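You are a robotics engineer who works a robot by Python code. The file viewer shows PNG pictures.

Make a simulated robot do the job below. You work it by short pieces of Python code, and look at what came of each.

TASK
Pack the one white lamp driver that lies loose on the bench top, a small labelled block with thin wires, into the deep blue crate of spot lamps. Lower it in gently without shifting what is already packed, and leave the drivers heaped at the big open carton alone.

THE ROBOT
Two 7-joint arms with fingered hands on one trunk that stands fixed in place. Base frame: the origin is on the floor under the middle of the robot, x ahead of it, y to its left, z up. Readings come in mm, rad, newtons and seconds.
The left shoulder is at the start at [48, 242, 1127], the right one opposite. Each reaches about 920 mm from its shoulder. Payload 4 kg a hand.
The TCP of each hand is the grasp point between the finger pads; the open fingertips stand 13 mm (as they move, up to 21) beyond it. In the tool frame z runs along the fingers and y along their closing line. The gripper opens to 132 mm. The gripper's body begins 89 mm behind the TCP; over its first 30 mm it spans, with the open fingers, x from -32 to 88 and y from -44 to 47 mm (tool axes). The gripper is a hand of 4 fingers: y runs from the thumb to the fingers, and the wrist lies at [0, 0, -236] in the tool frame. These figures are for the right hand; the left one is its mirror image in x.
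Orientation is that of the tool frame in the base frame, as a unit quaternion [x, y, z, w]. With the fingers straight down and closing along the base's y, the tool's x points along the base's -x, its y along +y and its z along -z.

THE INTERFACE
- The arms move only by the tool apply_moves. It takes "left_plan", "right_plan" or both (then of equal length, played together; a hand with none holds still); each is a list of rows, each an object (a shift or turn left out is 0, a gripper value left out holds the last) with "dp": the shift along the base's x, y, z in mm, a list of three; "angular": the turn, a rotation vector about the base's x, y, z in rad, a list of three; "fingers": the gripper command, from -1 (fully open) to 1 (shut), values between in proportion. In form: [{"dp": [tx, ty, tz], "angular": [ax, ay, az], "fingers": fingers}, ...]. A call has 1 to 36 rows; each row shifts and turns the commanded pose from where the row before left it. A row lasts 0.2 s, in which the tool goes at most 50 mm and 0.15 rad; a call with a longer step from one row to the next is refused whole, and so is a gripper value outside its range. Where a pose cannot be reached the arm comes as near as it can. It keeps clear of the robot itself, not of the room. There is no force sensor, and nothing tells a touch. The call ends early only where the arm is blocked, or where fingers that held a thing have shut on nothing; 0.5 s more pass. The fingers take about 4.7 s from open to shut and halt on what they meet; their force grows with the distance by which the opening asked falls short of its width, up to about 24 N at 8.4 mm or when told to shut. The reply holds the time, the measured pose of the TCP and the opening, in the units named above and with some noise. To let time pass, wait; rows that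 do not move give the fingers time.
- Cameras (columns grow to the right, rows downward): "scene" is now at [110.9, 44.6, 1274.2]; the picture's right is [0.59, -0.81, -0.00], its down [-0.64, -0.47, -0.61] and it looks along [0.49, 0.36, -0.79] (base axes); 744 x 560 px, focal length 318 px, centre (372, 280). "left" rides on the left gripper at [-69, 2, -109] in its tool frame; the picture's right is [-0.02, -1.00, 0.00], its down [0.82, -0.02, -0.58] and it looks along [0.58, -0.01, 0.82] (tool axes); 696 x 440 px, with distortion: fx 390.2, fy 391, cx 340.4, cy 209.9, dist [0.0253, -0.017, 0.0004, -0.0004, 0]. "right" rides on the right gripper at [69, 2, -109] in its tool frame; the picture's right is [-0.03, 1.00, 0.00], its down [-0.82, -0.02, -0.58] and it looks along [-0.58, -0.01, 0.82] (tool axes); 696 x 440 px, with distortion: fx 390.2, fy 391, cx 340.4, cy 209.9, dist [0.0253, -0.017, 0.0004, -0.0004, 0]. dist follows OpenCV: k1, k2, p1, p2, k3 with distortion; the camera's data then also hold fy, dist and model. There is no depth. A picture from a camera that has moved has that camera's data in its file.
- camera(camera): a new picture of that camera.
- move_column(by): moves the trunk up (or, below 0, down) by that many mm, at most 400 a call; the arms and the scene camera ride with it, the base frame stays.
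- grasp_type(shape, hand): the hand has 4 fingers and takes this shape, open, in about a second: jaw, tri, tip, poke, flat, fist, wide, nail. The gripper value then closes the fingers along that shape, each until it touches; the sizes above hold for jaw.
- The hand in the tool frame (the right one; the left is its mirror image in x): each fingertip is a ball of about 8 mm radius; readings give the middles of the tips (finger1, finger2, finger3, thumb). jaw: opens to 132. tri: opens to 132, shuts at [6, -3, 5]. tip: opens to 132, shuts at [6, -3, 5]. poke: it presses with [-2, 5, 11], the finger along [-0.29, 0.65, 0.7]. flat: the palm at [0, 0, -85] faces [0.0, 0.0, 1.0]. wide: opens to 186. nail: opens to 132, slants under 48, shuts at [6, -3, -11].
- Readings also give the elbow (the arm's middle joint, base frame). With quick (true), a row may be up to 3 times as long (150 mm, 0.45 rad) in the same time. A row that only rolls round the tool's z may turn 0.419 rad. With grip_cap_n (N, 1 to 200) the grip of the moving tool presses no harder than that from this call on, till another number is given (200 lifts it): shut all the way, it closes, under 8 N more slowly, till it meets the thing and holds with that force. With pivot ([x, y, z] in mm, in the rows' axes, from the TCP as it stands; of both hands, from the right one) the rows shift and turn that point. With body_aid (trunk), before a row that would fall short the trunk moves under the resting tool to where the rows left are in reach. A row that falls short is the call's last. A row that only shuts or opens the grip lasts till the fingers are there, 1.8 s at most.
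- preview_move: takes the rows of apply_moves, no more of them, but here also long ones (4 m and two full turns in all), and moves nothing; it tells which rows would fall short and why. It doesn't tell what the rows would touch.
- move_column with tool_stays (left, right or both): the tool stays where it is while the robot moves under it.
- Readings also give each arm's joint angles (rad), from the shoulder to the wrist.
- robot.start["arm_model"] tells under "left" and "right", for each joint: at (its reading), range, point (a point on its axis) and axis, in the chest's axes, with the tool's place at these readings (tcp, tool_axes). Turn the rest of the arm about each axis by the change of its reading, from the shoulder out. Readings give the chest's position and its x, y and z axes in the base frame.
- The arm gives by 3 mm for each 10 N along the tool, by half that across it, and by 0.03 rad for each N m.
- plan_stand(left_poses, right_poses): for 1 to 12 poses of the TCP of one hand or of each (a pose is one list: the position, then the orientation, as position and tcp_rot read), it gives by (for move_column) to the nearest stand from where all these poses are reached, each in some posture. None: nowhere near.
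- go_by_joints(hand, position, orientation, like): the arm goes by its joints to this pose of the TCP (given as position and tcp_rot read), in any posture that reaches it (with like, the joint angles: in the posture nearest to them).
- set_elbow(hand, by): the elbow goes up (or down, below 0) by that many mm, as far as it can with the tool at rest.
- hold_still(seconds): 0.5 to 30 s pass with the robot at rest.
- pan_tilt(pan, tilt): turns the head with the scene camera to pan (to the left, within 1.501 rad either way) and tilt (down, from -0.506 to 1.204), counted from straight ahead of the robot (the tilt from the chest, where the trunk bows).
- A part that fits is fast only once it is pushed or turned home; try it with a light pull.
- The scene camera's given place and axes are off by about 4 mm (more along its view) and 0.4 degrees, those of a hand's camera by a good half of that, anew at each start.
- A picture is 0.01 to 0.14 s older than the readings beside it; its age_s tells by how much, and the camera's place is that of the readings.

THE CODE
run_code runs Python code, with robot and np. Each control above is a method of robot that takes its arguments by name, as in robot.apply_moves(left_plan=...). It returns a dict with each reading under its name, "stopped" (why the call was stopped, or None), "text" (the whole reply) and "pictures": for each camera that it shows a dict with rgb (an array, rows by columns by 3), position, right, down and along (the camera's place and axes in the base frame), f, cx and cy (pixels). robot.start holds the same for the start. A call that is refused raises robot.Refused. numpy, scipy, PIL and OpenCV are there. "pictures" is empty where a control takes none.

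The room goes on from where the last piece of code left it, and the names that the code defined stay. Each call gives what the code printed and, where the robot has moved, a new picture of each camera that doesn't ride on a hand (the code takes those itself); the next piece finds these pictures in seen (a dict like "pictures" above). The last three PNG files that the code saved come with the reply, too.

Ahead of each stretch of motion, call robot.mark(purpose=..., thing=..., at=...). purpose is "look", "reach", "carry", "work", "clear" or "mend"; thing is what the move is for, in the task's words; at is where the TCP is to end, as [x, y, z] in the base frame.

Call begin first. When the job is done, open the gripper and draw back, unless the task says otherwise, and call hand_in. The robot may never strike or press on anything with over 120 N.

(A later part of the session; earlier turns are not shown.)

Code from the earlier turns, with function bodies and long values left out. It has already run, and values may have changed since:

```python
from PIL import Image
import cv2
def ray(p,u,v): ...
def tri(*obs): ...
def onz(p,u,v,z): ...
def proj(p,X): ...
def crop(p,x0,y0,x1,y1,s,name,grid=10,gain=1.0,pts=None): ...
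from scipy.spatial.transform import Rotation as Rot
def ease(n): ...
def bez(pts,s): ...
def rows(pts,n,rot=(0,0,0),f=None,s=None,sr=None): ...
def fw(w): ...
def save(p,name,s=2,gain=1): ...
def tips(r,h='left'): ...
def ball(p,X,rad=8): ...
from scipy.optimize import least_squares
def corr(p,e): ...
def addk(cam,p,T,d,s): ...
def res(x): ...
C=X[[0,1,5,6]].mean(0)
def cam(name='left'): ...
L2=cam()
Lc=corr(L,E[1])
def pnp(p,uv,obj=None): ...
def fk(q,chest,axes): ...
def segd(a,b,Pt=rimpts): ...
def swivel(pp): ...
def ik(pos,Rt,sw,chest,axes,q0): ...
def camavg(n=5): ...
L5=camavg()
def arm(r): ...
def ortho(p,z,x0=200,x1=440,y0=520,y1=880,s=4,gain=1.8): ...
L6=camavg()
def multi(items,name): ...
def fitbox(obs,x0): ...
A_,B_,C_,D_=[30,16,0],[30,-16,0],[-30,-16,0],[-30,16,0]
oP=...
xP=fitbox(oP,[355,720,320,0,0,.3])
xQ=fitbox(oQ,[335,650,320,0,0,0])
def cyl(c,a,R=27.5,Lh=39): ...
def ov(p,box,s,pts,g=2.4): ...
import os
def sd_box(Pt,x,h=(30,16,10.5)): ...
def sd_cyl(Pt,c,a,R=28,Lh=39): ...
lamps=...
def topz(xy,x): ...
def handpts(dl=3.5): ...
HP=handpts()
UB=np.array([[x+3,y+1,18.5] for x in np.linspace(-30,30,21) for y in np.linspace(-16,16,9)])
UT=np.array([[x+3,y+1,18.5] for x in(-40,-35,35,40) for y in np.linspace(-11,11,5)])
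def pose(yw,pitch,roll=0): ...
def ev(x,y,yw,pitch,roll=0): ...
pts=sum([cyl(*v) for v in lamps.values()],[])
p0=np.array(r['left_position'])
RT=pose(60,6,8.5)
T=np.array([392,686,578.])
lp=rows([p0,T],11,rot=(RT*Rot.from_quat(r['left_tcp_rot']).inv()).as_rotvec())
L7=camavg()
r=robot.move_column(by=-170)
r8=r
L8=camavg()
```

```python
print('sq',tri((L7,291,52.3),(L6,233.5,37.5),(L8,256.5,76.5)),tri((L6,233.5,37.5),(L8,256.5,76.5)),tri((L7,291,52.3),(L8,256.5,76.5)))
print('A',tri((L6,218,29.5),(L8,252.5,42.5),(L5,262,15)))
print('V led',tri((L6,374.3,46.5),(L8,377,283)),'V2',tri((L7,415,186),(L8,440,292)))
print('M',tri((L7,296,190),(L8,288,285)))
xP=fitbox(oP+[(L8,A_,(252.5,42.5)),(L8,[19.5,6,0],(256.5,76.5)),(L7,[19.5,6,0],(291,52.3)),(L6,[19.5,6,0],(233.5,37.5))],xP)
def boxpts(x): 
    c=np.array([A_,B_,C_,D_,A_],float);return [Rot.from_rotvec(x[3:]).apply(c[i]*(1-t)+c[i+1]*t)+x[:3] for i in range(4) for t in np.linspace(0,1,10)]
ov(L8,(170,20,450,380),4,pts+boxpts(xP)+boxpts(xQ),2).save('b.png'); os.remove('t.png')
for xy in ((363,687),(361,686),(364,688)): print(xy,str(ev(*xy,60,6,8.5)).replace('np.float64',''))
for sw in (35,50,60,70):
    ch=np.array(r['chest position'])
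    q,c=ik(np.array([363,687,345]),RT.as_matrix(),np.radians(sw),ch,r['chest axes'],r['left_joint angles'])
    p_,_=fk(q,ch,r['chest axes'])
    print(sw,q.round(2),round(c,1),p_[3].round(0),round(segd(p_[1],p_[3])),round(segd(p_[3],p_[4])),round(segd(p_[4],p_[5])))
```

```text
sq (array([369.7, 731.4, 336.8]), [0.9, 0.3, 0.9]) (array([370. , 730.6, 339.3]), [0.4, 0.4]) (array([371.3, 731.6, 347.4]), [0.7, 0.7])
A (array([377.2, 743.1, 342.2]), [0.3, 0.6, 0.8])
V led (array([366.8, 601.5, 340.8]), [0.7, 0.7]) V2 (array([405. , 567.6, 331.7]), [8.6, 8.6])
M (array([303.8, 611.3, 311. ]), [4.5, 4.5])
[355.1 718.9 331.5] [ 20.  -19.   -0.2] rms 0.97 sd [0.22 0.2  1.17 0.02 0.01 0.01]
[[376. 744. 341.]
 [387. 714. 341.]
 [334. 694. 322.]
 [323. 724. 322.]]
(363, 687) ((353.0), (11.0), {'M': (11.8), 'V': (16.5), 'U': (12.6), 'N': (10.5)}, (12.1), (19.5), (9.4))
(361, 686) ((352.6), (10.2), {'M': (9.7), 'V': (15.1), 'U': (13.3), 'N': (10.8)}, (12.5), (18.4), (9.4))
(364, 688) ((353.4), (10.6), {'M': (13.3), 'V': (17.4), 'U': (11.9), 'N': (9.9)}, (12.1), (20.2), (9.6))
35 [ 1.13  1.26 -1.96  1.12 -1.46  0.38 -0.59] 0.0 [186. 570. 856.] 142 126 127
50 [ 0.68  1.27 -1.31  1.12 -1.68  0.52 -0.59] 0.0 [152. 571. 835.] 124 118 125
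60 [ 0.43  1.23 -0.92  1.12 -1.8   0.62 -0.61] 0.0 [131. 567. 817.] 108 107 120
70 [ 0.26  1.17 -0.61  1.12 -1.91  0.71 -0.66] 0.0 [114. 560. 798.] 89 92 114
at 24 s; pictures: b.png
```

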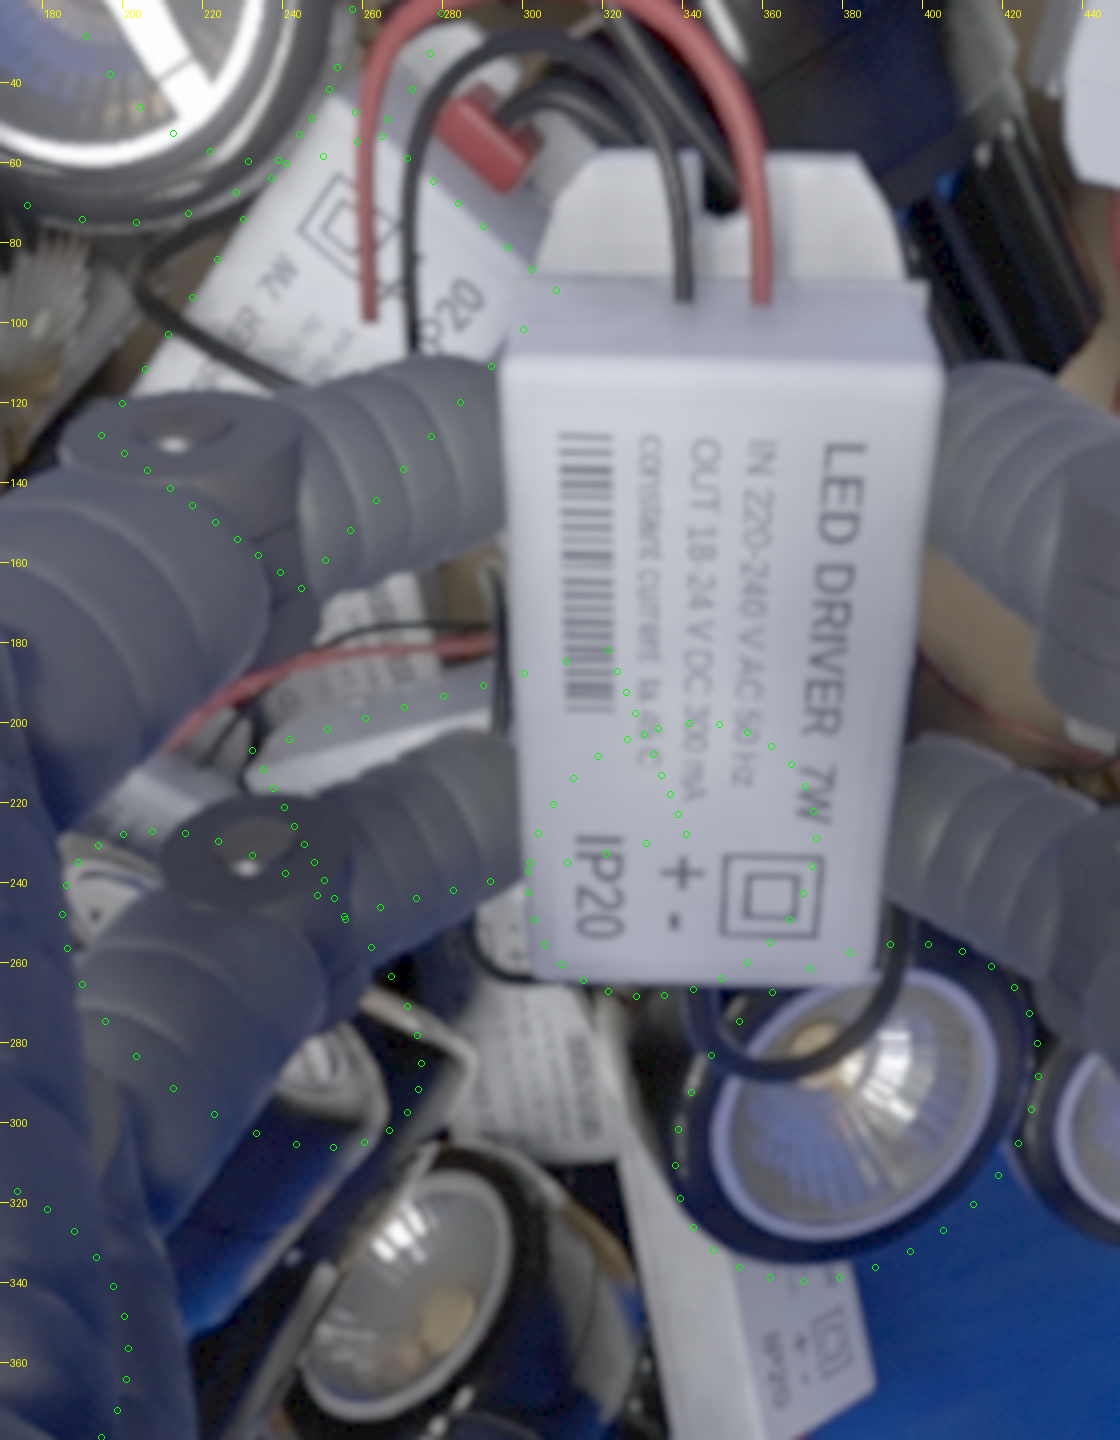

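```python
def projN(p,Q):
    Q=Q-p['position'];x=Q@p['right']/(Q@p['along']);y=Q@p['down']/(Q@p['along']);k=p['dist'];r2=x*x+y*y;d=1+k[0]*r2+k[1]*r2*r2
    return np.stack([p['cx']+p['f']*(x*d+2*k[2]*x*y+k[3]*(r2+2*x*x)),p['cy']+p['fy']*(y*d+k[2]*(r2+2*y*y)+2*k[3]*x*y)],-1)
from scipy.ndimage import map_coordinates,gaussian_filter
gx,gy=np.meshgrid(np.arange(36,-36,-.125),np.arange(22,-22,-.125),indexing='ij');GG=np.stack([gx,gy,0*gx],-1).reshape(-1,3)
def rect(p,x):
    uv=projN(p,Rot.from_rotvec(x[3:]).apply(GG)+x[:3]);return np.stack([map_coordinates(p['rgb'][...,c].astype(float),[uv[:,1],uv[:,0]],order=3) for c in range(3)],-1).reshape(*gx.shape,3).clip(0,255)
x2=np.r_[C,0,0,np.radians(125.5)]
x2=fitbox([(L2,A_,(383,265.5)),(L2,B_,(297.5,263)),(L2,C_,(291,110.5)),(L2,D_,(401.5,113.5)),(L2,[-30,16,-19],(396,92)),(L2,[-30,-16,-19],(296,89))],x2)
def im(a): return Image.fromarray((255*(a/255)**.8).astype(np.uint8))
multi([im(rect(L2,x2)),im(rect(L8,xP)),im(rect(L7,xP)),im(rect(L6,xP)),im(rect(L5,xP))],'a.png')
crop(L8,190,20,320,130,10,'b.png',gain=1.3)
```

```text
[697.6 103.9 784.6] [125.5   0.1   0.3] rms 0.58 sd [0.14 0.15 0.37 0.01 0.01 0.  ]
[[667. 119. 785.]
 [693. 138. 784.]
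 [728.  89. 785.]
 [702.  70. 785.]]
at 24 s; pictures: a.png, b.png
```

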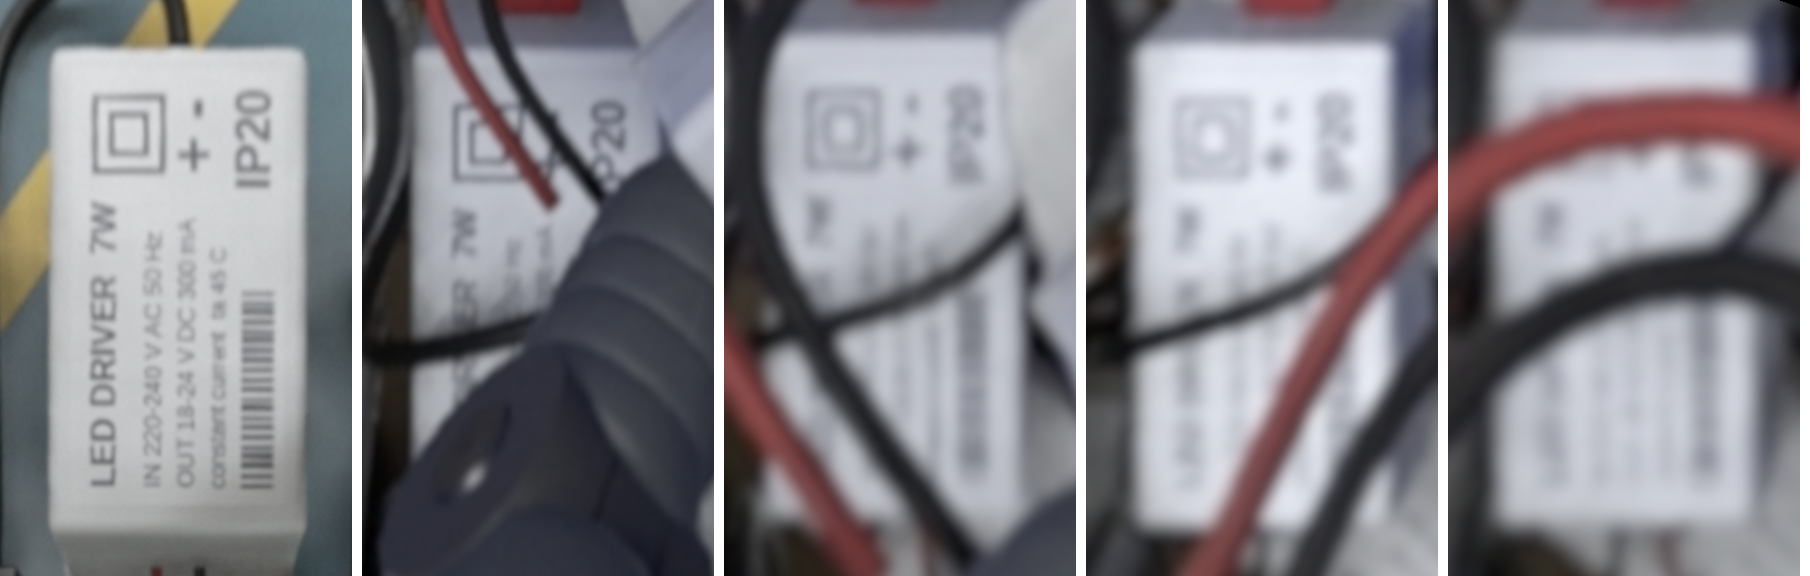

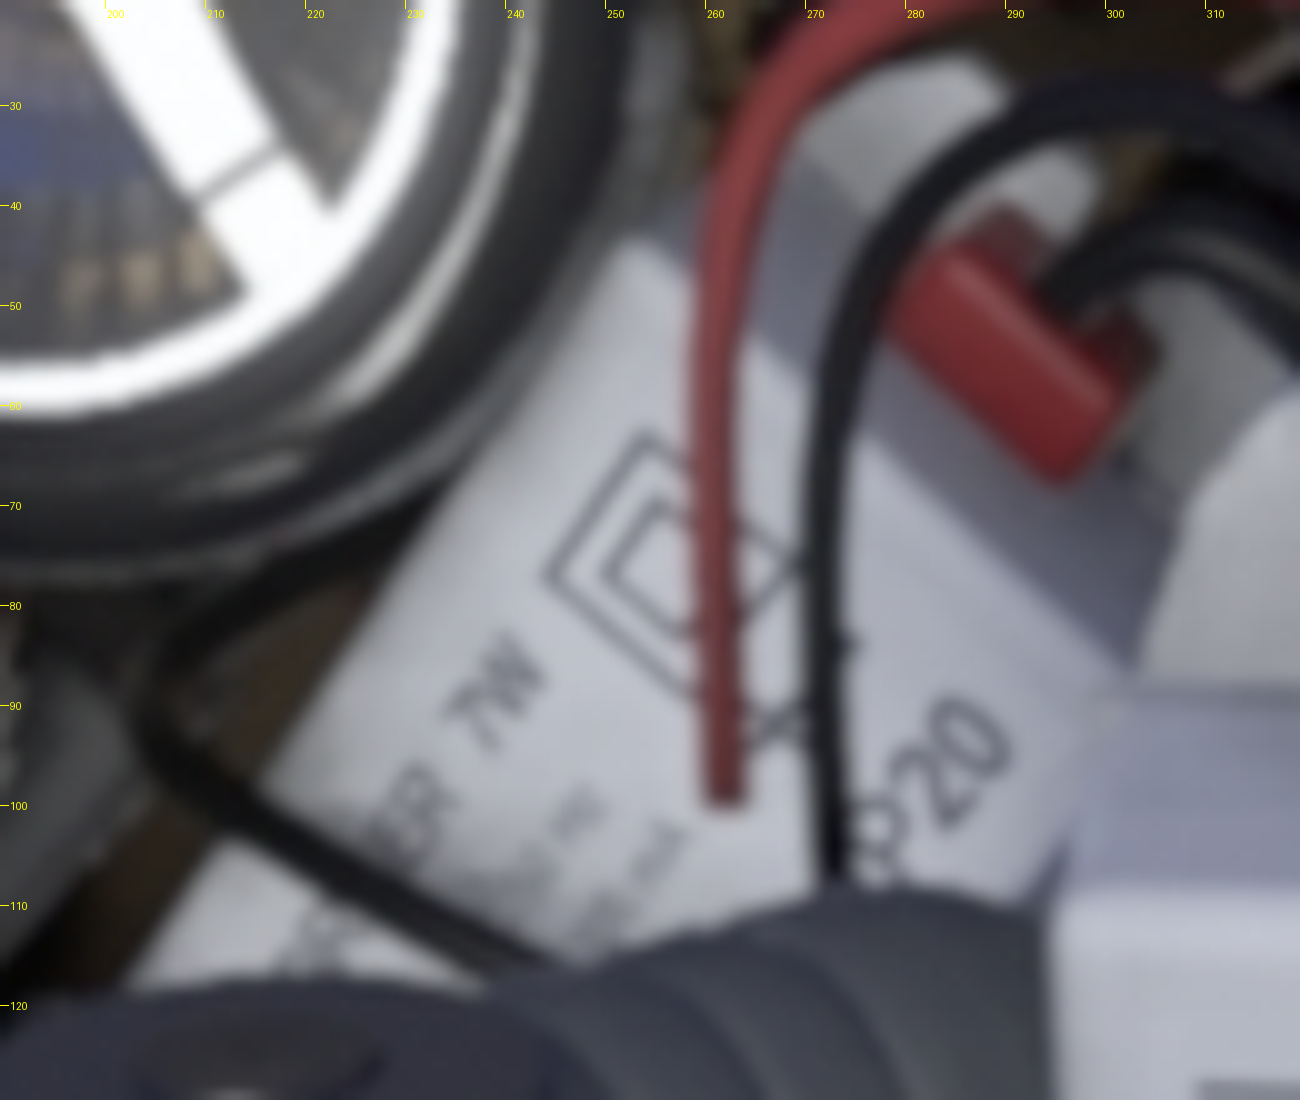

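```python
TP=rect(L2,x2).mean(2)
def fitlabel(p,x,polys,blur=4.0,name='a.png'):
    m=np.zeros(p['rgb'].shape[:2],np.uint8)
    for pl in polys: cv2.fillPoly(m,[np.array(pl,np.int32)],1)
    v,u=np.nonzero(m);I=np.log(p['rgb'].mean(2)[v,u]+1);D=np.array([ray(p,a,b)[1] for a,b in zip(u,v)]);o=p['position']
    un=(u-u.mean())/40;vn=(v-v.mean())/40;Bs=np.stack([un**i*vn**j for i in range(4) for j in range(4-i)],1)
    x0=x.copy()
    for bl in (8,blur):
        Tb=np.log(gaussian_filter(TP,bl)+1)
        def f(x):
            R=Rot.from_rotvec(x[3:]).inv();oo=R.apply(o-x[:3]);dd=R.apply(D);q=oo-dd*(oo[2]/dd[:,2])[:,None]
            t=map_coordinates(Tb,[(36-q[:,0])*8,(22-q[:,1])*8],order=1,mode='nearest');A=np.c_[t,Bs]
            return np.r_[(I-A@np.linalg.lstsq(A,I,rcond=None)[0])/.06,(x[3:]-x0[3:])/.03]
        s=least_squares(f,x,x_scale=[1,1,3,.02,.02,.02],diff_step=1e-4);x=s.x
    print(x[:3].round(1),Rot.from_rotvec(x[3:]).as_euler('ZYX',degrees=True).round(1),s.cost,np.sqrt(np.diag(np.linalg.inv(s.jac.T@s.jac))).round(2),'sq',(Rot.from_rotvec(x[3:]).apply([19.5,6,0])+x[:3]).round(1))
    return x
xi=np.r_[354,719.5,327,Rot.from_euler('ZYX',[20,-17,0],degrees=True).as_rotvec()]
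xP8=fitlabel(L8,xi,[[(252,54),(256,56),(256,103),(267,103),(267,108),(248,113),(222,97)],[(277,74),(295,90),(286,105),(277,105)]])
xP6=fitlabel(L6,xi,[[(223,31),(247,21),(255,38),(251,49),(239,58)],[(244,68),(255,58),(255,79),(251,81)]],blur=7)
multi([im(rect(L2,x2)),im(rect(L8,xP8)),im(rect(L6,xP6))],'a.png')
print('Q far-left',tri((L8,231,212),(Lc,235.5,21)))
for z in (310,315,320,325): print(z,onz(L8,290,197,z),onz(L8,250,207,z),onz(L8,231,212,z),'|',onz(L6,306.5,41,z),onz(L6,302.5,85,z))
```

```text
[352.4 718.5 324.7] [ 20.5 -17.3  -2.5] 375.83890659442955 [0.09 0.03 0.32 0.01 0.   0.  ] sq [367.8 730.7 330.3]
[354.2 719.7 328.3] [ 20.5 -18.8  -1.2] 68.65689901600587 [0.37 0.45 1.97 0.01 0.01 0.  ] sq [369.4 731.8 334.4]
Q far-left (array([308.6, 673. , 315.2]), [0.6, 0.6])
310 [342.3 662.8 310. ] [317.5 669.  310. ] [305.5 671.8 310. ] | [364.3 666.3 310. ] [321.6 671.6 310. ]
315 [343.9 664.4 315. ] [319.6 670.4 315. ] [307.9 673.2 315. ] | [365.1 665.9 315. ] [322.9 671.1 315. ]
320 [345.4 666.  320. ] [321.7 671.9 320. ] [310.3 674.6 320. ] | [365.9 665.5 320. ] [324.3 670.7 320. ]
325 [347.  667.6 325. ] [323.9 673.4 325. ] [312.7 676.  325. ] | [366.7 665.1 325. ] [325.6 670.2 325. ]
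at 24 s; pictures: a.png
```

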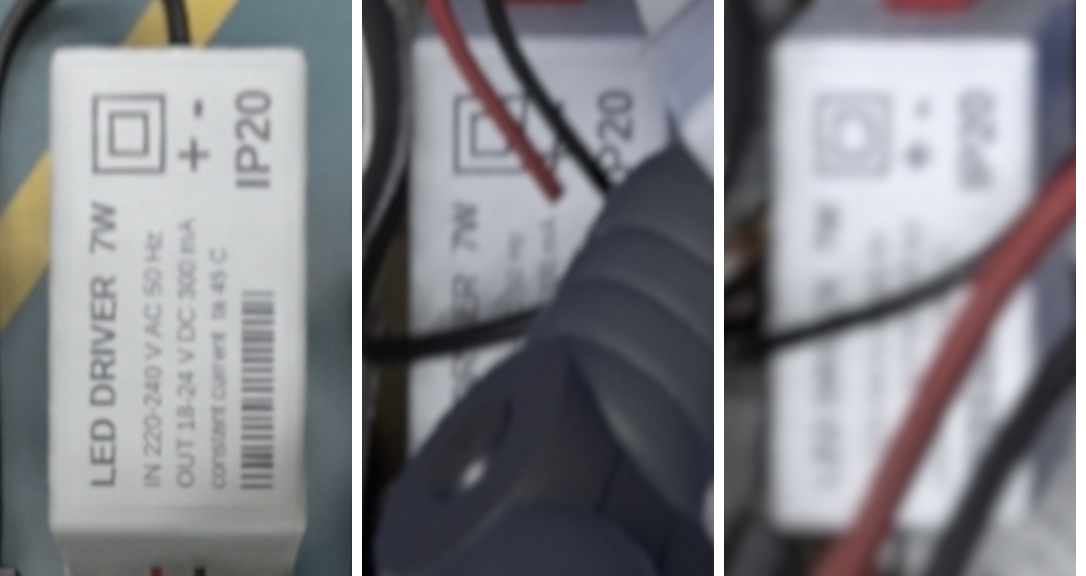

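```python
xP=xP8.copy();xP[2]+=1;xQ[:3]+=[-1.5,-1,3]
print(str(ev(361,685.5,60,6,8.5)).replace('np.float64',''))
p0=np.array(r['left_position']);T=np.array([361.5,685.5,347.5])
n=12;t=np.linspace(0,1,n+1);s=1-(1-t)**3*(1+3*t)
ctrl=[p0,[368,685.5,395],[361.5,685.5,375],T]
Xs=bez(ctrl,s)
mc=min(min((sd_cyl(RT.apply(HP[:,:3])+x,*v)-HP[:,3]).min(),sd_cyl(RT.apply(np.r_[UB,UT])+x,*v).min()) for x in Xs for v in lamps.values());print(Xs.round(1),mc)
assert mc>5
lp=rows(ctrl,n,s=s)
robot.mark(purpose='carry',thing='white lamp driver',at=[float(v) for v in T])
r=robot.apply_moves(left_plan=lp); print(r['text']); r9=r; arm(r)
L9=camavg(); save(L9,'a.png',gain=1.6); ov(L9,(170,0,520,380),3,pts+boxpts(xP)+boxpts(xQ),2).save('b.png'); os.remove('t.png')
```

```text
((347.0), (9.2), {'M': (7.6), 'V': (12.9), 'U': (13.7), 'N': (10.5)}, (11.8), (11.4), (0.5))
[[391.9 685.6 407.4]
 [389.6 685.6 406.1]
 [383.9 685.6 402.5]
 [376.9 685.5 396.5]
 [370.5 685.5 388.3]
 [366.  685.5 378.9]
 [363.4 685.5 369.7]
 [362.2 685.5 361.7]
 [361.7 685.5 355.4]
 [361.5 685.5 351.1]
 [361.5 685.5 348.7]
 [361.5 685.5 347.7]
 [361.5 685.5 347.5]] 8.057620553899042
t: 26.9
left_position: [362.2, 685.2, 348.7]
left_tcp_rot: [-0.497, 0.863, 0.036, 0.08]
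left_gripper_width: 29.5
left_shape: jaw
left_fingertips: [[-18.0, 21.7, 4.6], [18.6, 22.1, 4.7], [17.5, -21.2, 5.3], [-17.8, -21.6, 5.1]]
left_joint angles: [0.712, 1.292, -1.347, 1.15, -1.665, 0.518, -0.578]
left_elbow: [149.1, 573.6, 839.1]
right_position: [448.9, -200.6, 831.0]
right_tcp_rot: [-0.001, 1.0, 0.002, -0.002]
right_gripper_width: 132.3
right_shape: jaw
right_fingertips: [[17.3, 73.9, 5.0], [-18.6, 74.1, 5.3], [-18.0, -74.5, 5.6], [18.9, -74.3, 4.6]]
right_joint angles: [1.691, 0.808, -0.997, 2.157, 1.733, -2.009, -0.22]
right_elbow: [355.2, -482.1, 923.1]
left joints allow a turn about the tool's z of: [2.443, -3.491]
trunk travel left (down, up): [-185.0, 571.0]
chest position: [74.3, -0.3, 958.5]
chest axes: [[0.9582, 0.0001, -0.286], [0.0, 1.0, 0.0002], [0.286, -0.0002, 0.9582]]
head pan, tilt: [0.63, 0.915]
swivel 49.0 clear 131 108
at 27 s; pictures: scene, a.png, b.png
```

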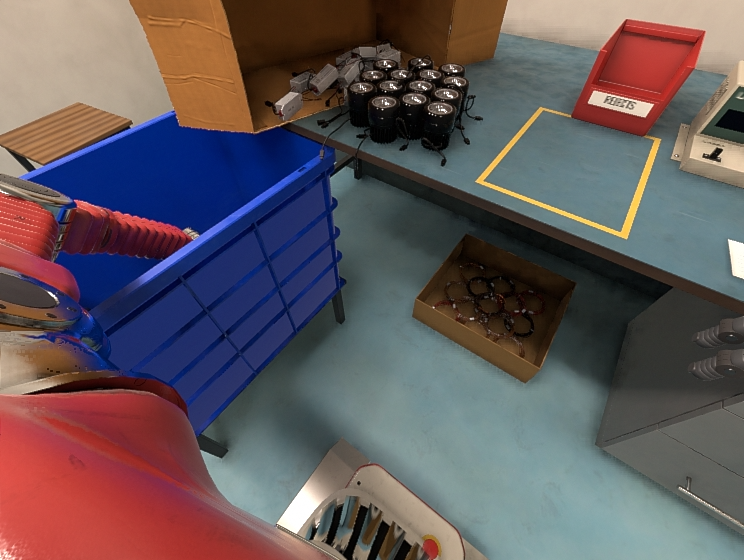

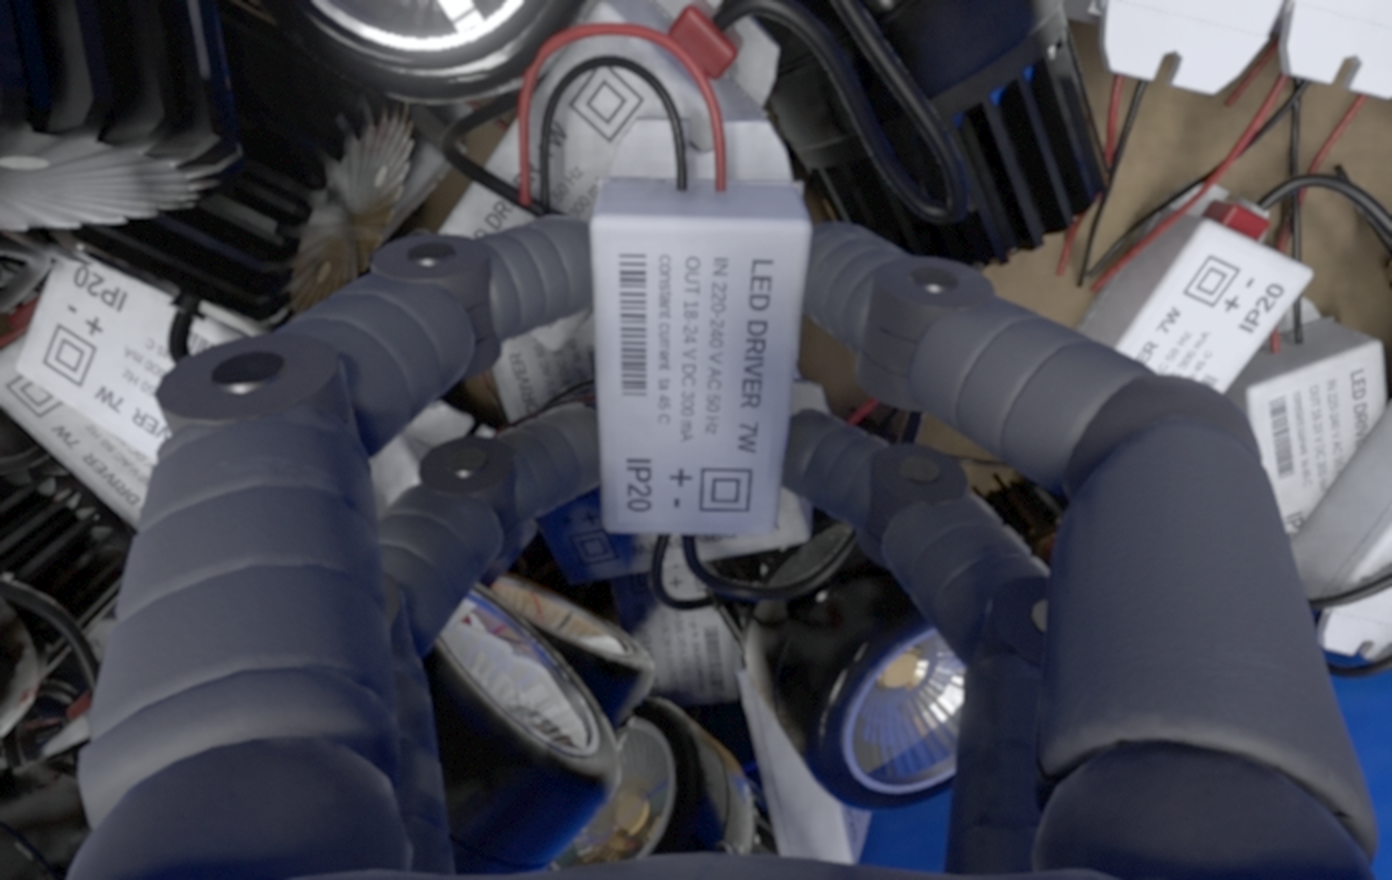

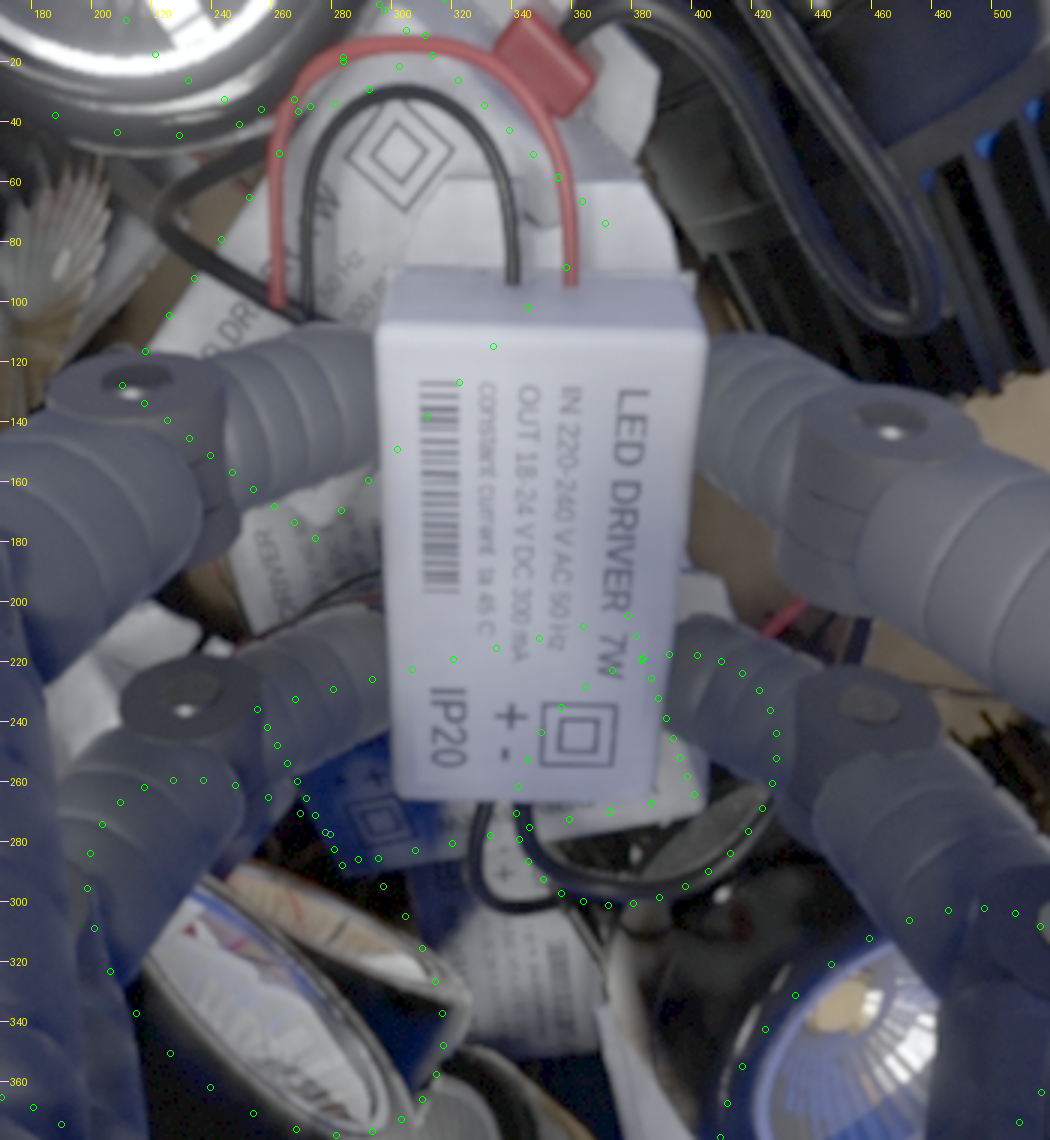

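```python
xP9=fitlabel(L9,np.r_[xP8[:3]+[0,0,2],xP8[3:]],[[(283,44),(292,36),(305,34),(318,38),(328,54),(315,57),(305,78),(280,96),(277,70)],[(240,110),(245,100),(255,104),(255,109)],[(255,72),(256,92),(240,88)]])
def held(r,p):
    R=Rot.from_quat(r['left_tcp_rot']);x=np.r_[R.apply([3,2,-2.3])+r['left_position'],(R*Rot.from_rotvec([np.pi,0,0])).as_rotvec()]
    x=fitlabel(p,x,[[(303,122),(396,122),(383,260),(307,260)]])
    print('  in tool',R.inv().apply(x[:3]-r['left_position']).round(1),(R.inv()*Rot.from_rotvec(x[3:])*Rot.from_rotvec([np.pi,0,0])).as_euler('ZYX',degrees=True).round(1));return x
h8=held(r8,L8);h9=held(r9,L9)
U=Rot.from_rotvec(h9[3:]).apply((np.r_[UB,UT]-[3,1,18.5])+[0,0,-21])+h9[:3]
print('gap P',(U[:,2]-topz(U[:,:2],xP9)).min(),'gap Q',(U[:,2]-topz(U[:,:2],xQ)).min())
print('Q',tri((L9,405,270),(L6,339.5,47)),tri((L9,286,291),(Lc,253,23.5)))
```

```text
[362.5 719.5 364.2] [ 31.6 -45.8 -13.2] 17684.33113458134 [0.03 0.01 0.17 0.   0.   0.  ] sq [371.9 732.2 377.2]
[389.3 684.7 409.1] [-119.4   10.1    1.9] 8594.203352421178 [0.01 0.02 0.05 0.   0.   0.  ] sq [385.1 665.  405.9]
  in tool [ 1.7  1.8 -2.1] [-0.5  0.1  0.7]
[359.4 684.7 352.2] [-119.6    8.6    1.9] 9658.848174383367 [0.01 0.02 0.05 0.   0.   0.  ] sq [355.1 664.9 349.4]
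  in tool [ 1.2  2.1 -3.8] [-0.4  1.4  0.8]
gap P -48.07954551233456 gap Q 4.72521640285936
Q (array([362.1, 633.6, 329.1]), [0.8, 0.8]) (array([304.1, 640. , 313.6]), [1.2, 1.2])
at 27 s; pictures: none, as the robot has not moved
```

```python
crop(L9,215,0,405,130,8,'a.png',gain=1.5)
crop(L9,240,170,470,320,7,'b.png',gain=2.0)
sqo=np.array([[36-96/8,22-95/8,0],[36-96/8,22-163/8,0],[36-172/8,22-163/8,0],[36-172/8,22-95/8,0]])
def fit_t(p,obj,uv,R):
    s=least_squares(lambda t:(projN(p,R.apply(obj)+t)-uv).ravel(),[354,719,326.]);print(s.x.round(1),s.fun.round(1),'sq',(R.apply([19.5,6,0])+s.x).round(1));return np.r_[s.x,R.as_rotvec()]
xP9=fit_t(L9,sqo,np.array([(302.5,33.7),(320.5,49.3),(304.5,70.3),(284.7,51.7)]),Rot.from_rotvec(xP8[3:]))
print(tri((L9,303,50.7),(L8,256.5,76.5)),tri((L9,303,50.7),(L6,233.5,37.5)))
multi([im(rect(L2,x2)),im(rect(L8,xP8)),im(rect(L9,xP8)),im(rect(L9,xP9)),im(rect(L9,xQ))],'c.png')
```

```text
[352.  718.1 316. ] [-1.1 -1.6 -0.3  0.6  0.  -0.3  1.5  1.4] sq [367.4 730.2 321.6]
(array([368.4, 730.6, 333.6]), [0.1, 0.1]) (array([369.4, 730.7, 337.9]), [0.7, 0.7])
at 27 s; pictures: a.png, b.png, c.png
```

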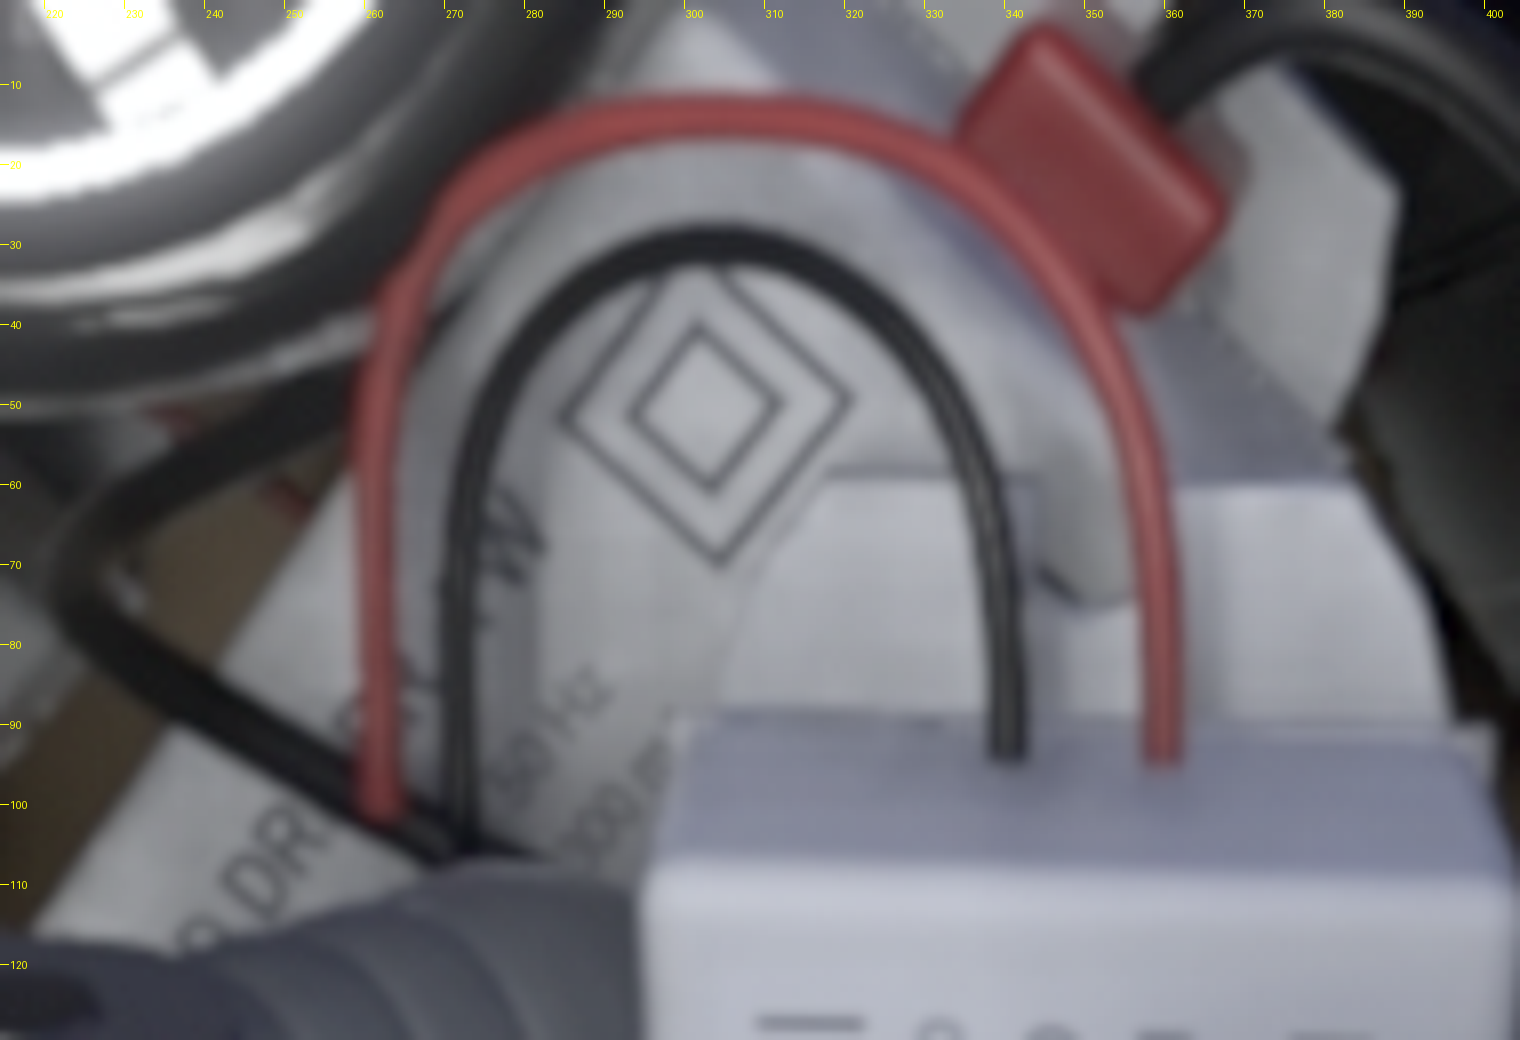

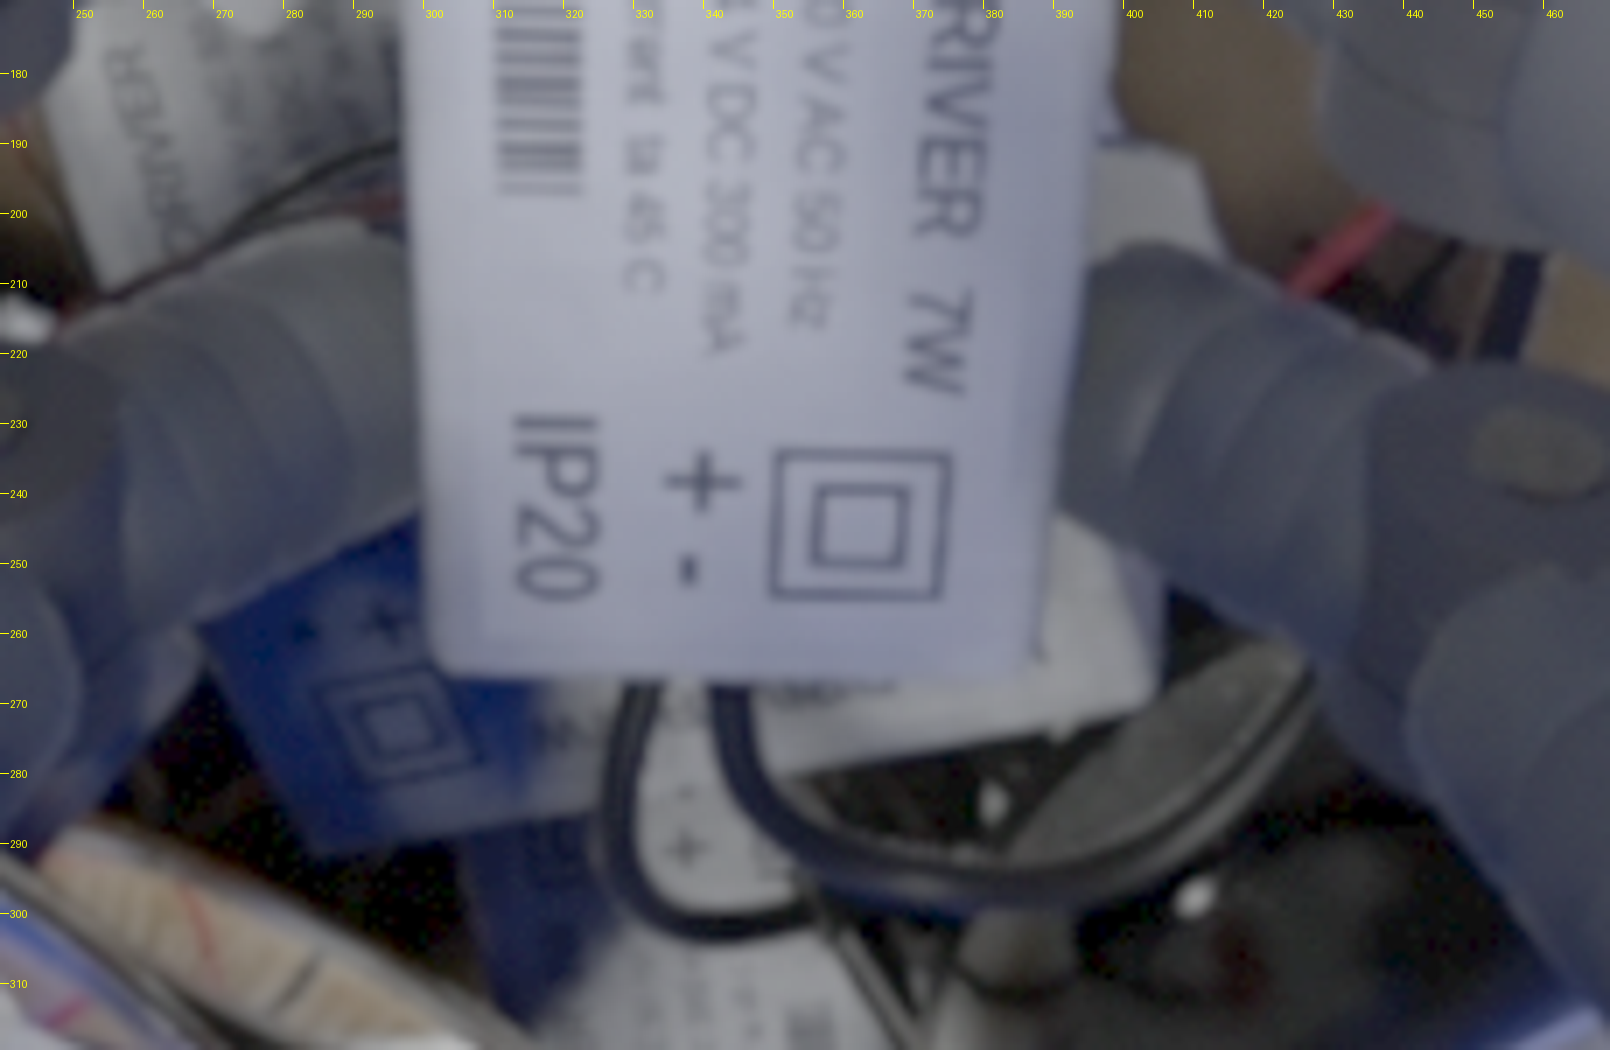

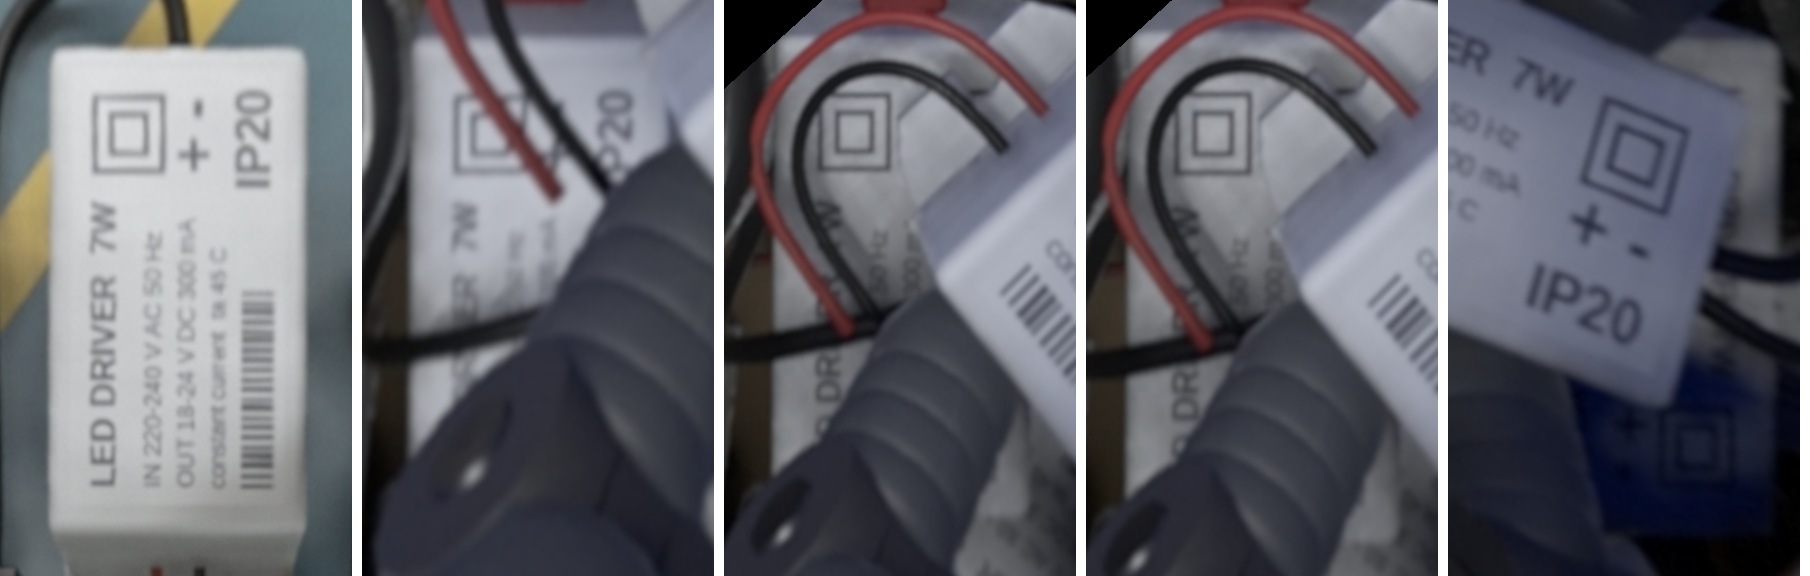

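```python
robot.mark(purpose='clear',thing='white lamp driver',at=[362,680,470])
r=robot.apply_moves(left_plan=[{'fingers':fw(34)},{'fingers':fw(40)}]); print(r['text']); r10=r
L10=camavg(); save(L10,'a.png',gain=1.6)
```

```text
t: 28.2
left_position: [362.7, 686.3, 347.4]
left_tcp_rot: [-0.498, 0.863, 0.037, 0.081]
left_gripper_width: 39.8
left_shape: jaw
left_fingertips: [[-17.8, 27.4, 5.0], [17.6, 28.2, 5.1], [17.6, -27.2, 4.4], [-18.0, -27.3, 4.6]]
left_joint angles: [0.712, 1.288, -1.349, 1.15, -1.67, 0.515, -0.571]
left_elbow: [153.1, 574.8, 842.5]
right_position: [449.0, -200.5, 831.0]
right_tcp_rot: [-0.001, 1.0, 0.002, -0.002]
right_gripper_width: 132.3
right_shape: jaw
right_fingertips: [[17.3, 73.9, 5.0], [-18.6, 74.1, 5.3], [-18.0, -74.5, 5.6], [18.9, -74.3, 4.6]]
right_joint angles: [1.691, 0.808, -0.997, 2.157, 1.733, -2.009, -0.22]
right_elbow: [355.2, -482.1, 923.1]
left joints allow a turn about the tool's z of: [2.443, -3.491]
trunk travel left (down, up): [-185.0, 571.0]
chest position: [74.5, -0.1, 958.4]
chest axes: [[0.9582, 0.0, -0.2862], [0.0, 1.0, 0.0], [0.2862, 0.0, 0.9582]]
head pan, tilt: [0.63, 0.915]
at 28 s; pictures: scene, a.png
```

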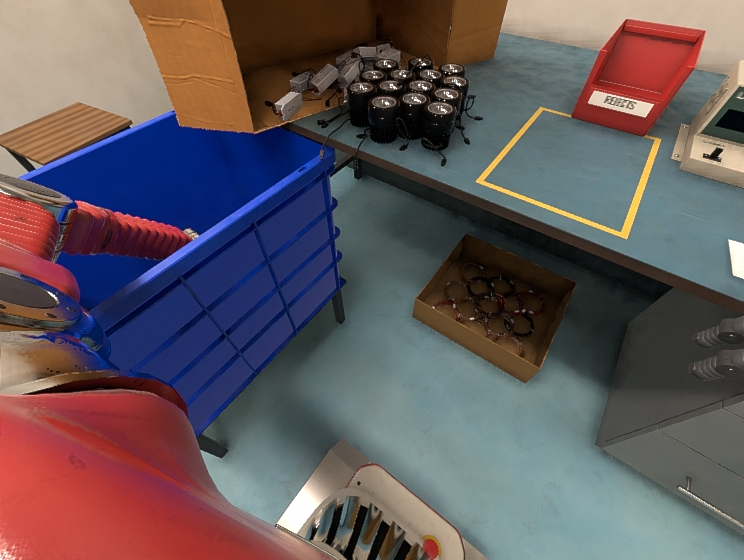

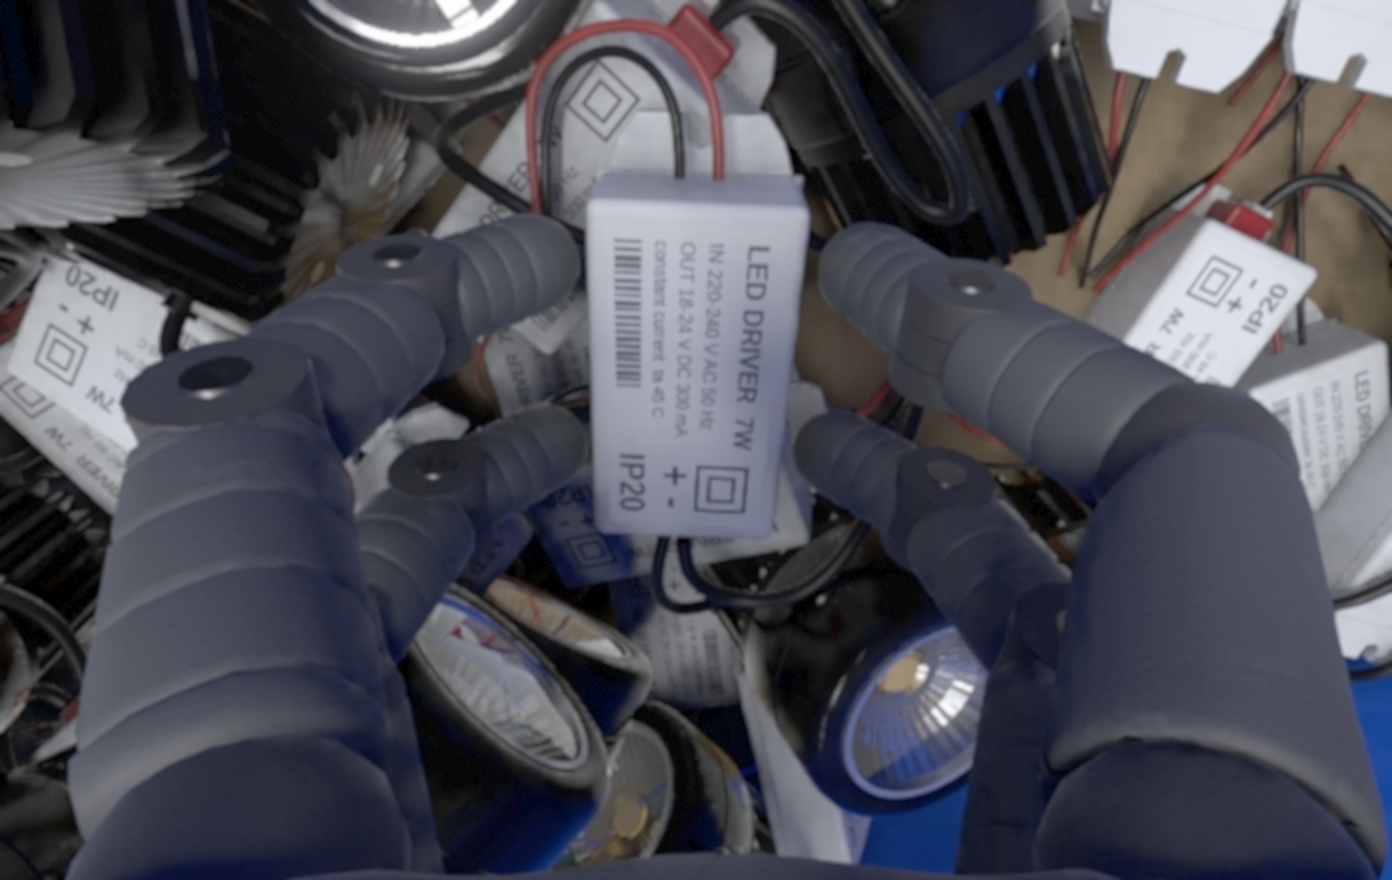

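```python
p0=np.array(r['left_position']);T=np.array([350,660,820.])
n=19;t=np.linspace(0,1,n+1);s=0.5*(t*t*(3-2*t))+0.5*(t**3*(4-3*t))
lp=rows([p0,p0+[0,0,200],p0+[0,0,330],T],n,s=s)
for i,x in enumerate(lp): x['fingers']=float(np.interp(i,[5,n-1],[fw(40),-1]))
print([round(x['dp'][2]) for x in lp]);pv=robot.preview_move(left_plan=lp)['text'];print(pv)
assert 'every row is in reach' in pv
robot.mark(purpose='clear',thing='white lamp driver',at=[float(v) for v in T])
r=robot.apply_moves(left_plan=lp); print(r['text']); arm(r)
L11=camavg(); save(L11,'a.png',gain=1.5); ortho(L11,335).save('b.png')
```

```text
[2, 6, 11, 15, 20, 24, 28, 32, 35, 37, 39, 39, 39, 37, 34, 29, 23, 15, 5]
every row is in reach
left fingertips at the last pose, as now bent (base frame): [[335.0, 689.0, 817.0], [316.0, 659.0, 811.0], [364.0, 632.0, 812.0], [382.0, 662.0, 818.0]]
t: 32.6
left_position: [348.3, 659.7, 819.5]
left_tcp_rot: [-0.499, 0.862, 0.037, 0.083]
left_gripper_width: 108.8
left_shape: jaw
left_fingertips: [[-18.6, 66.4, 5.1], [17.7, 65.5, 4.8], [18.8, -65.8, 5.3], [-18.4, -65.9, 5.2]]
left_joint angles: [0.974, 2.119, -0.819, 1.857, -1.319, 1.285, -0.618]
left_elbow: [6.0, 554.7, 1094.3]
right_position: [448.9, -200.4, 831.0]
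right_tcp_rot: [-0.001, 1.0, 0.002, -0.002]
right_gripper_width: 132.3
right_shape: jaw
right_fingertips: [[17.3, 73.9, 5.0], [-18.6, 74.1, 5.3], [-18.0, -74.5, 5.6], [18.9, -74.3, 4.6]]
right_joint angles: [1.691, 0.808, -0.997, 2.157, 1.733, -2.009, -0.22]
right_elbow: [355.2, -482.1, 923.1]
left joints allow a turn about the tool's z of: [2.269, -4.014]
trunk travel left (down, up): [-185.0, 571.0]
chest position: [74.3, -0.1, 958.6]
chest axes: [[0.9583, 0.0, -0.2858], [0.0, 1.0, 0.0], [0.2858, 0.0, 0.9583]]
head pan, tilt: [0.63, 0.915]
swivel 69.0 clear 299 348
at 33 s; pictures: scene, a.png, b.png
```

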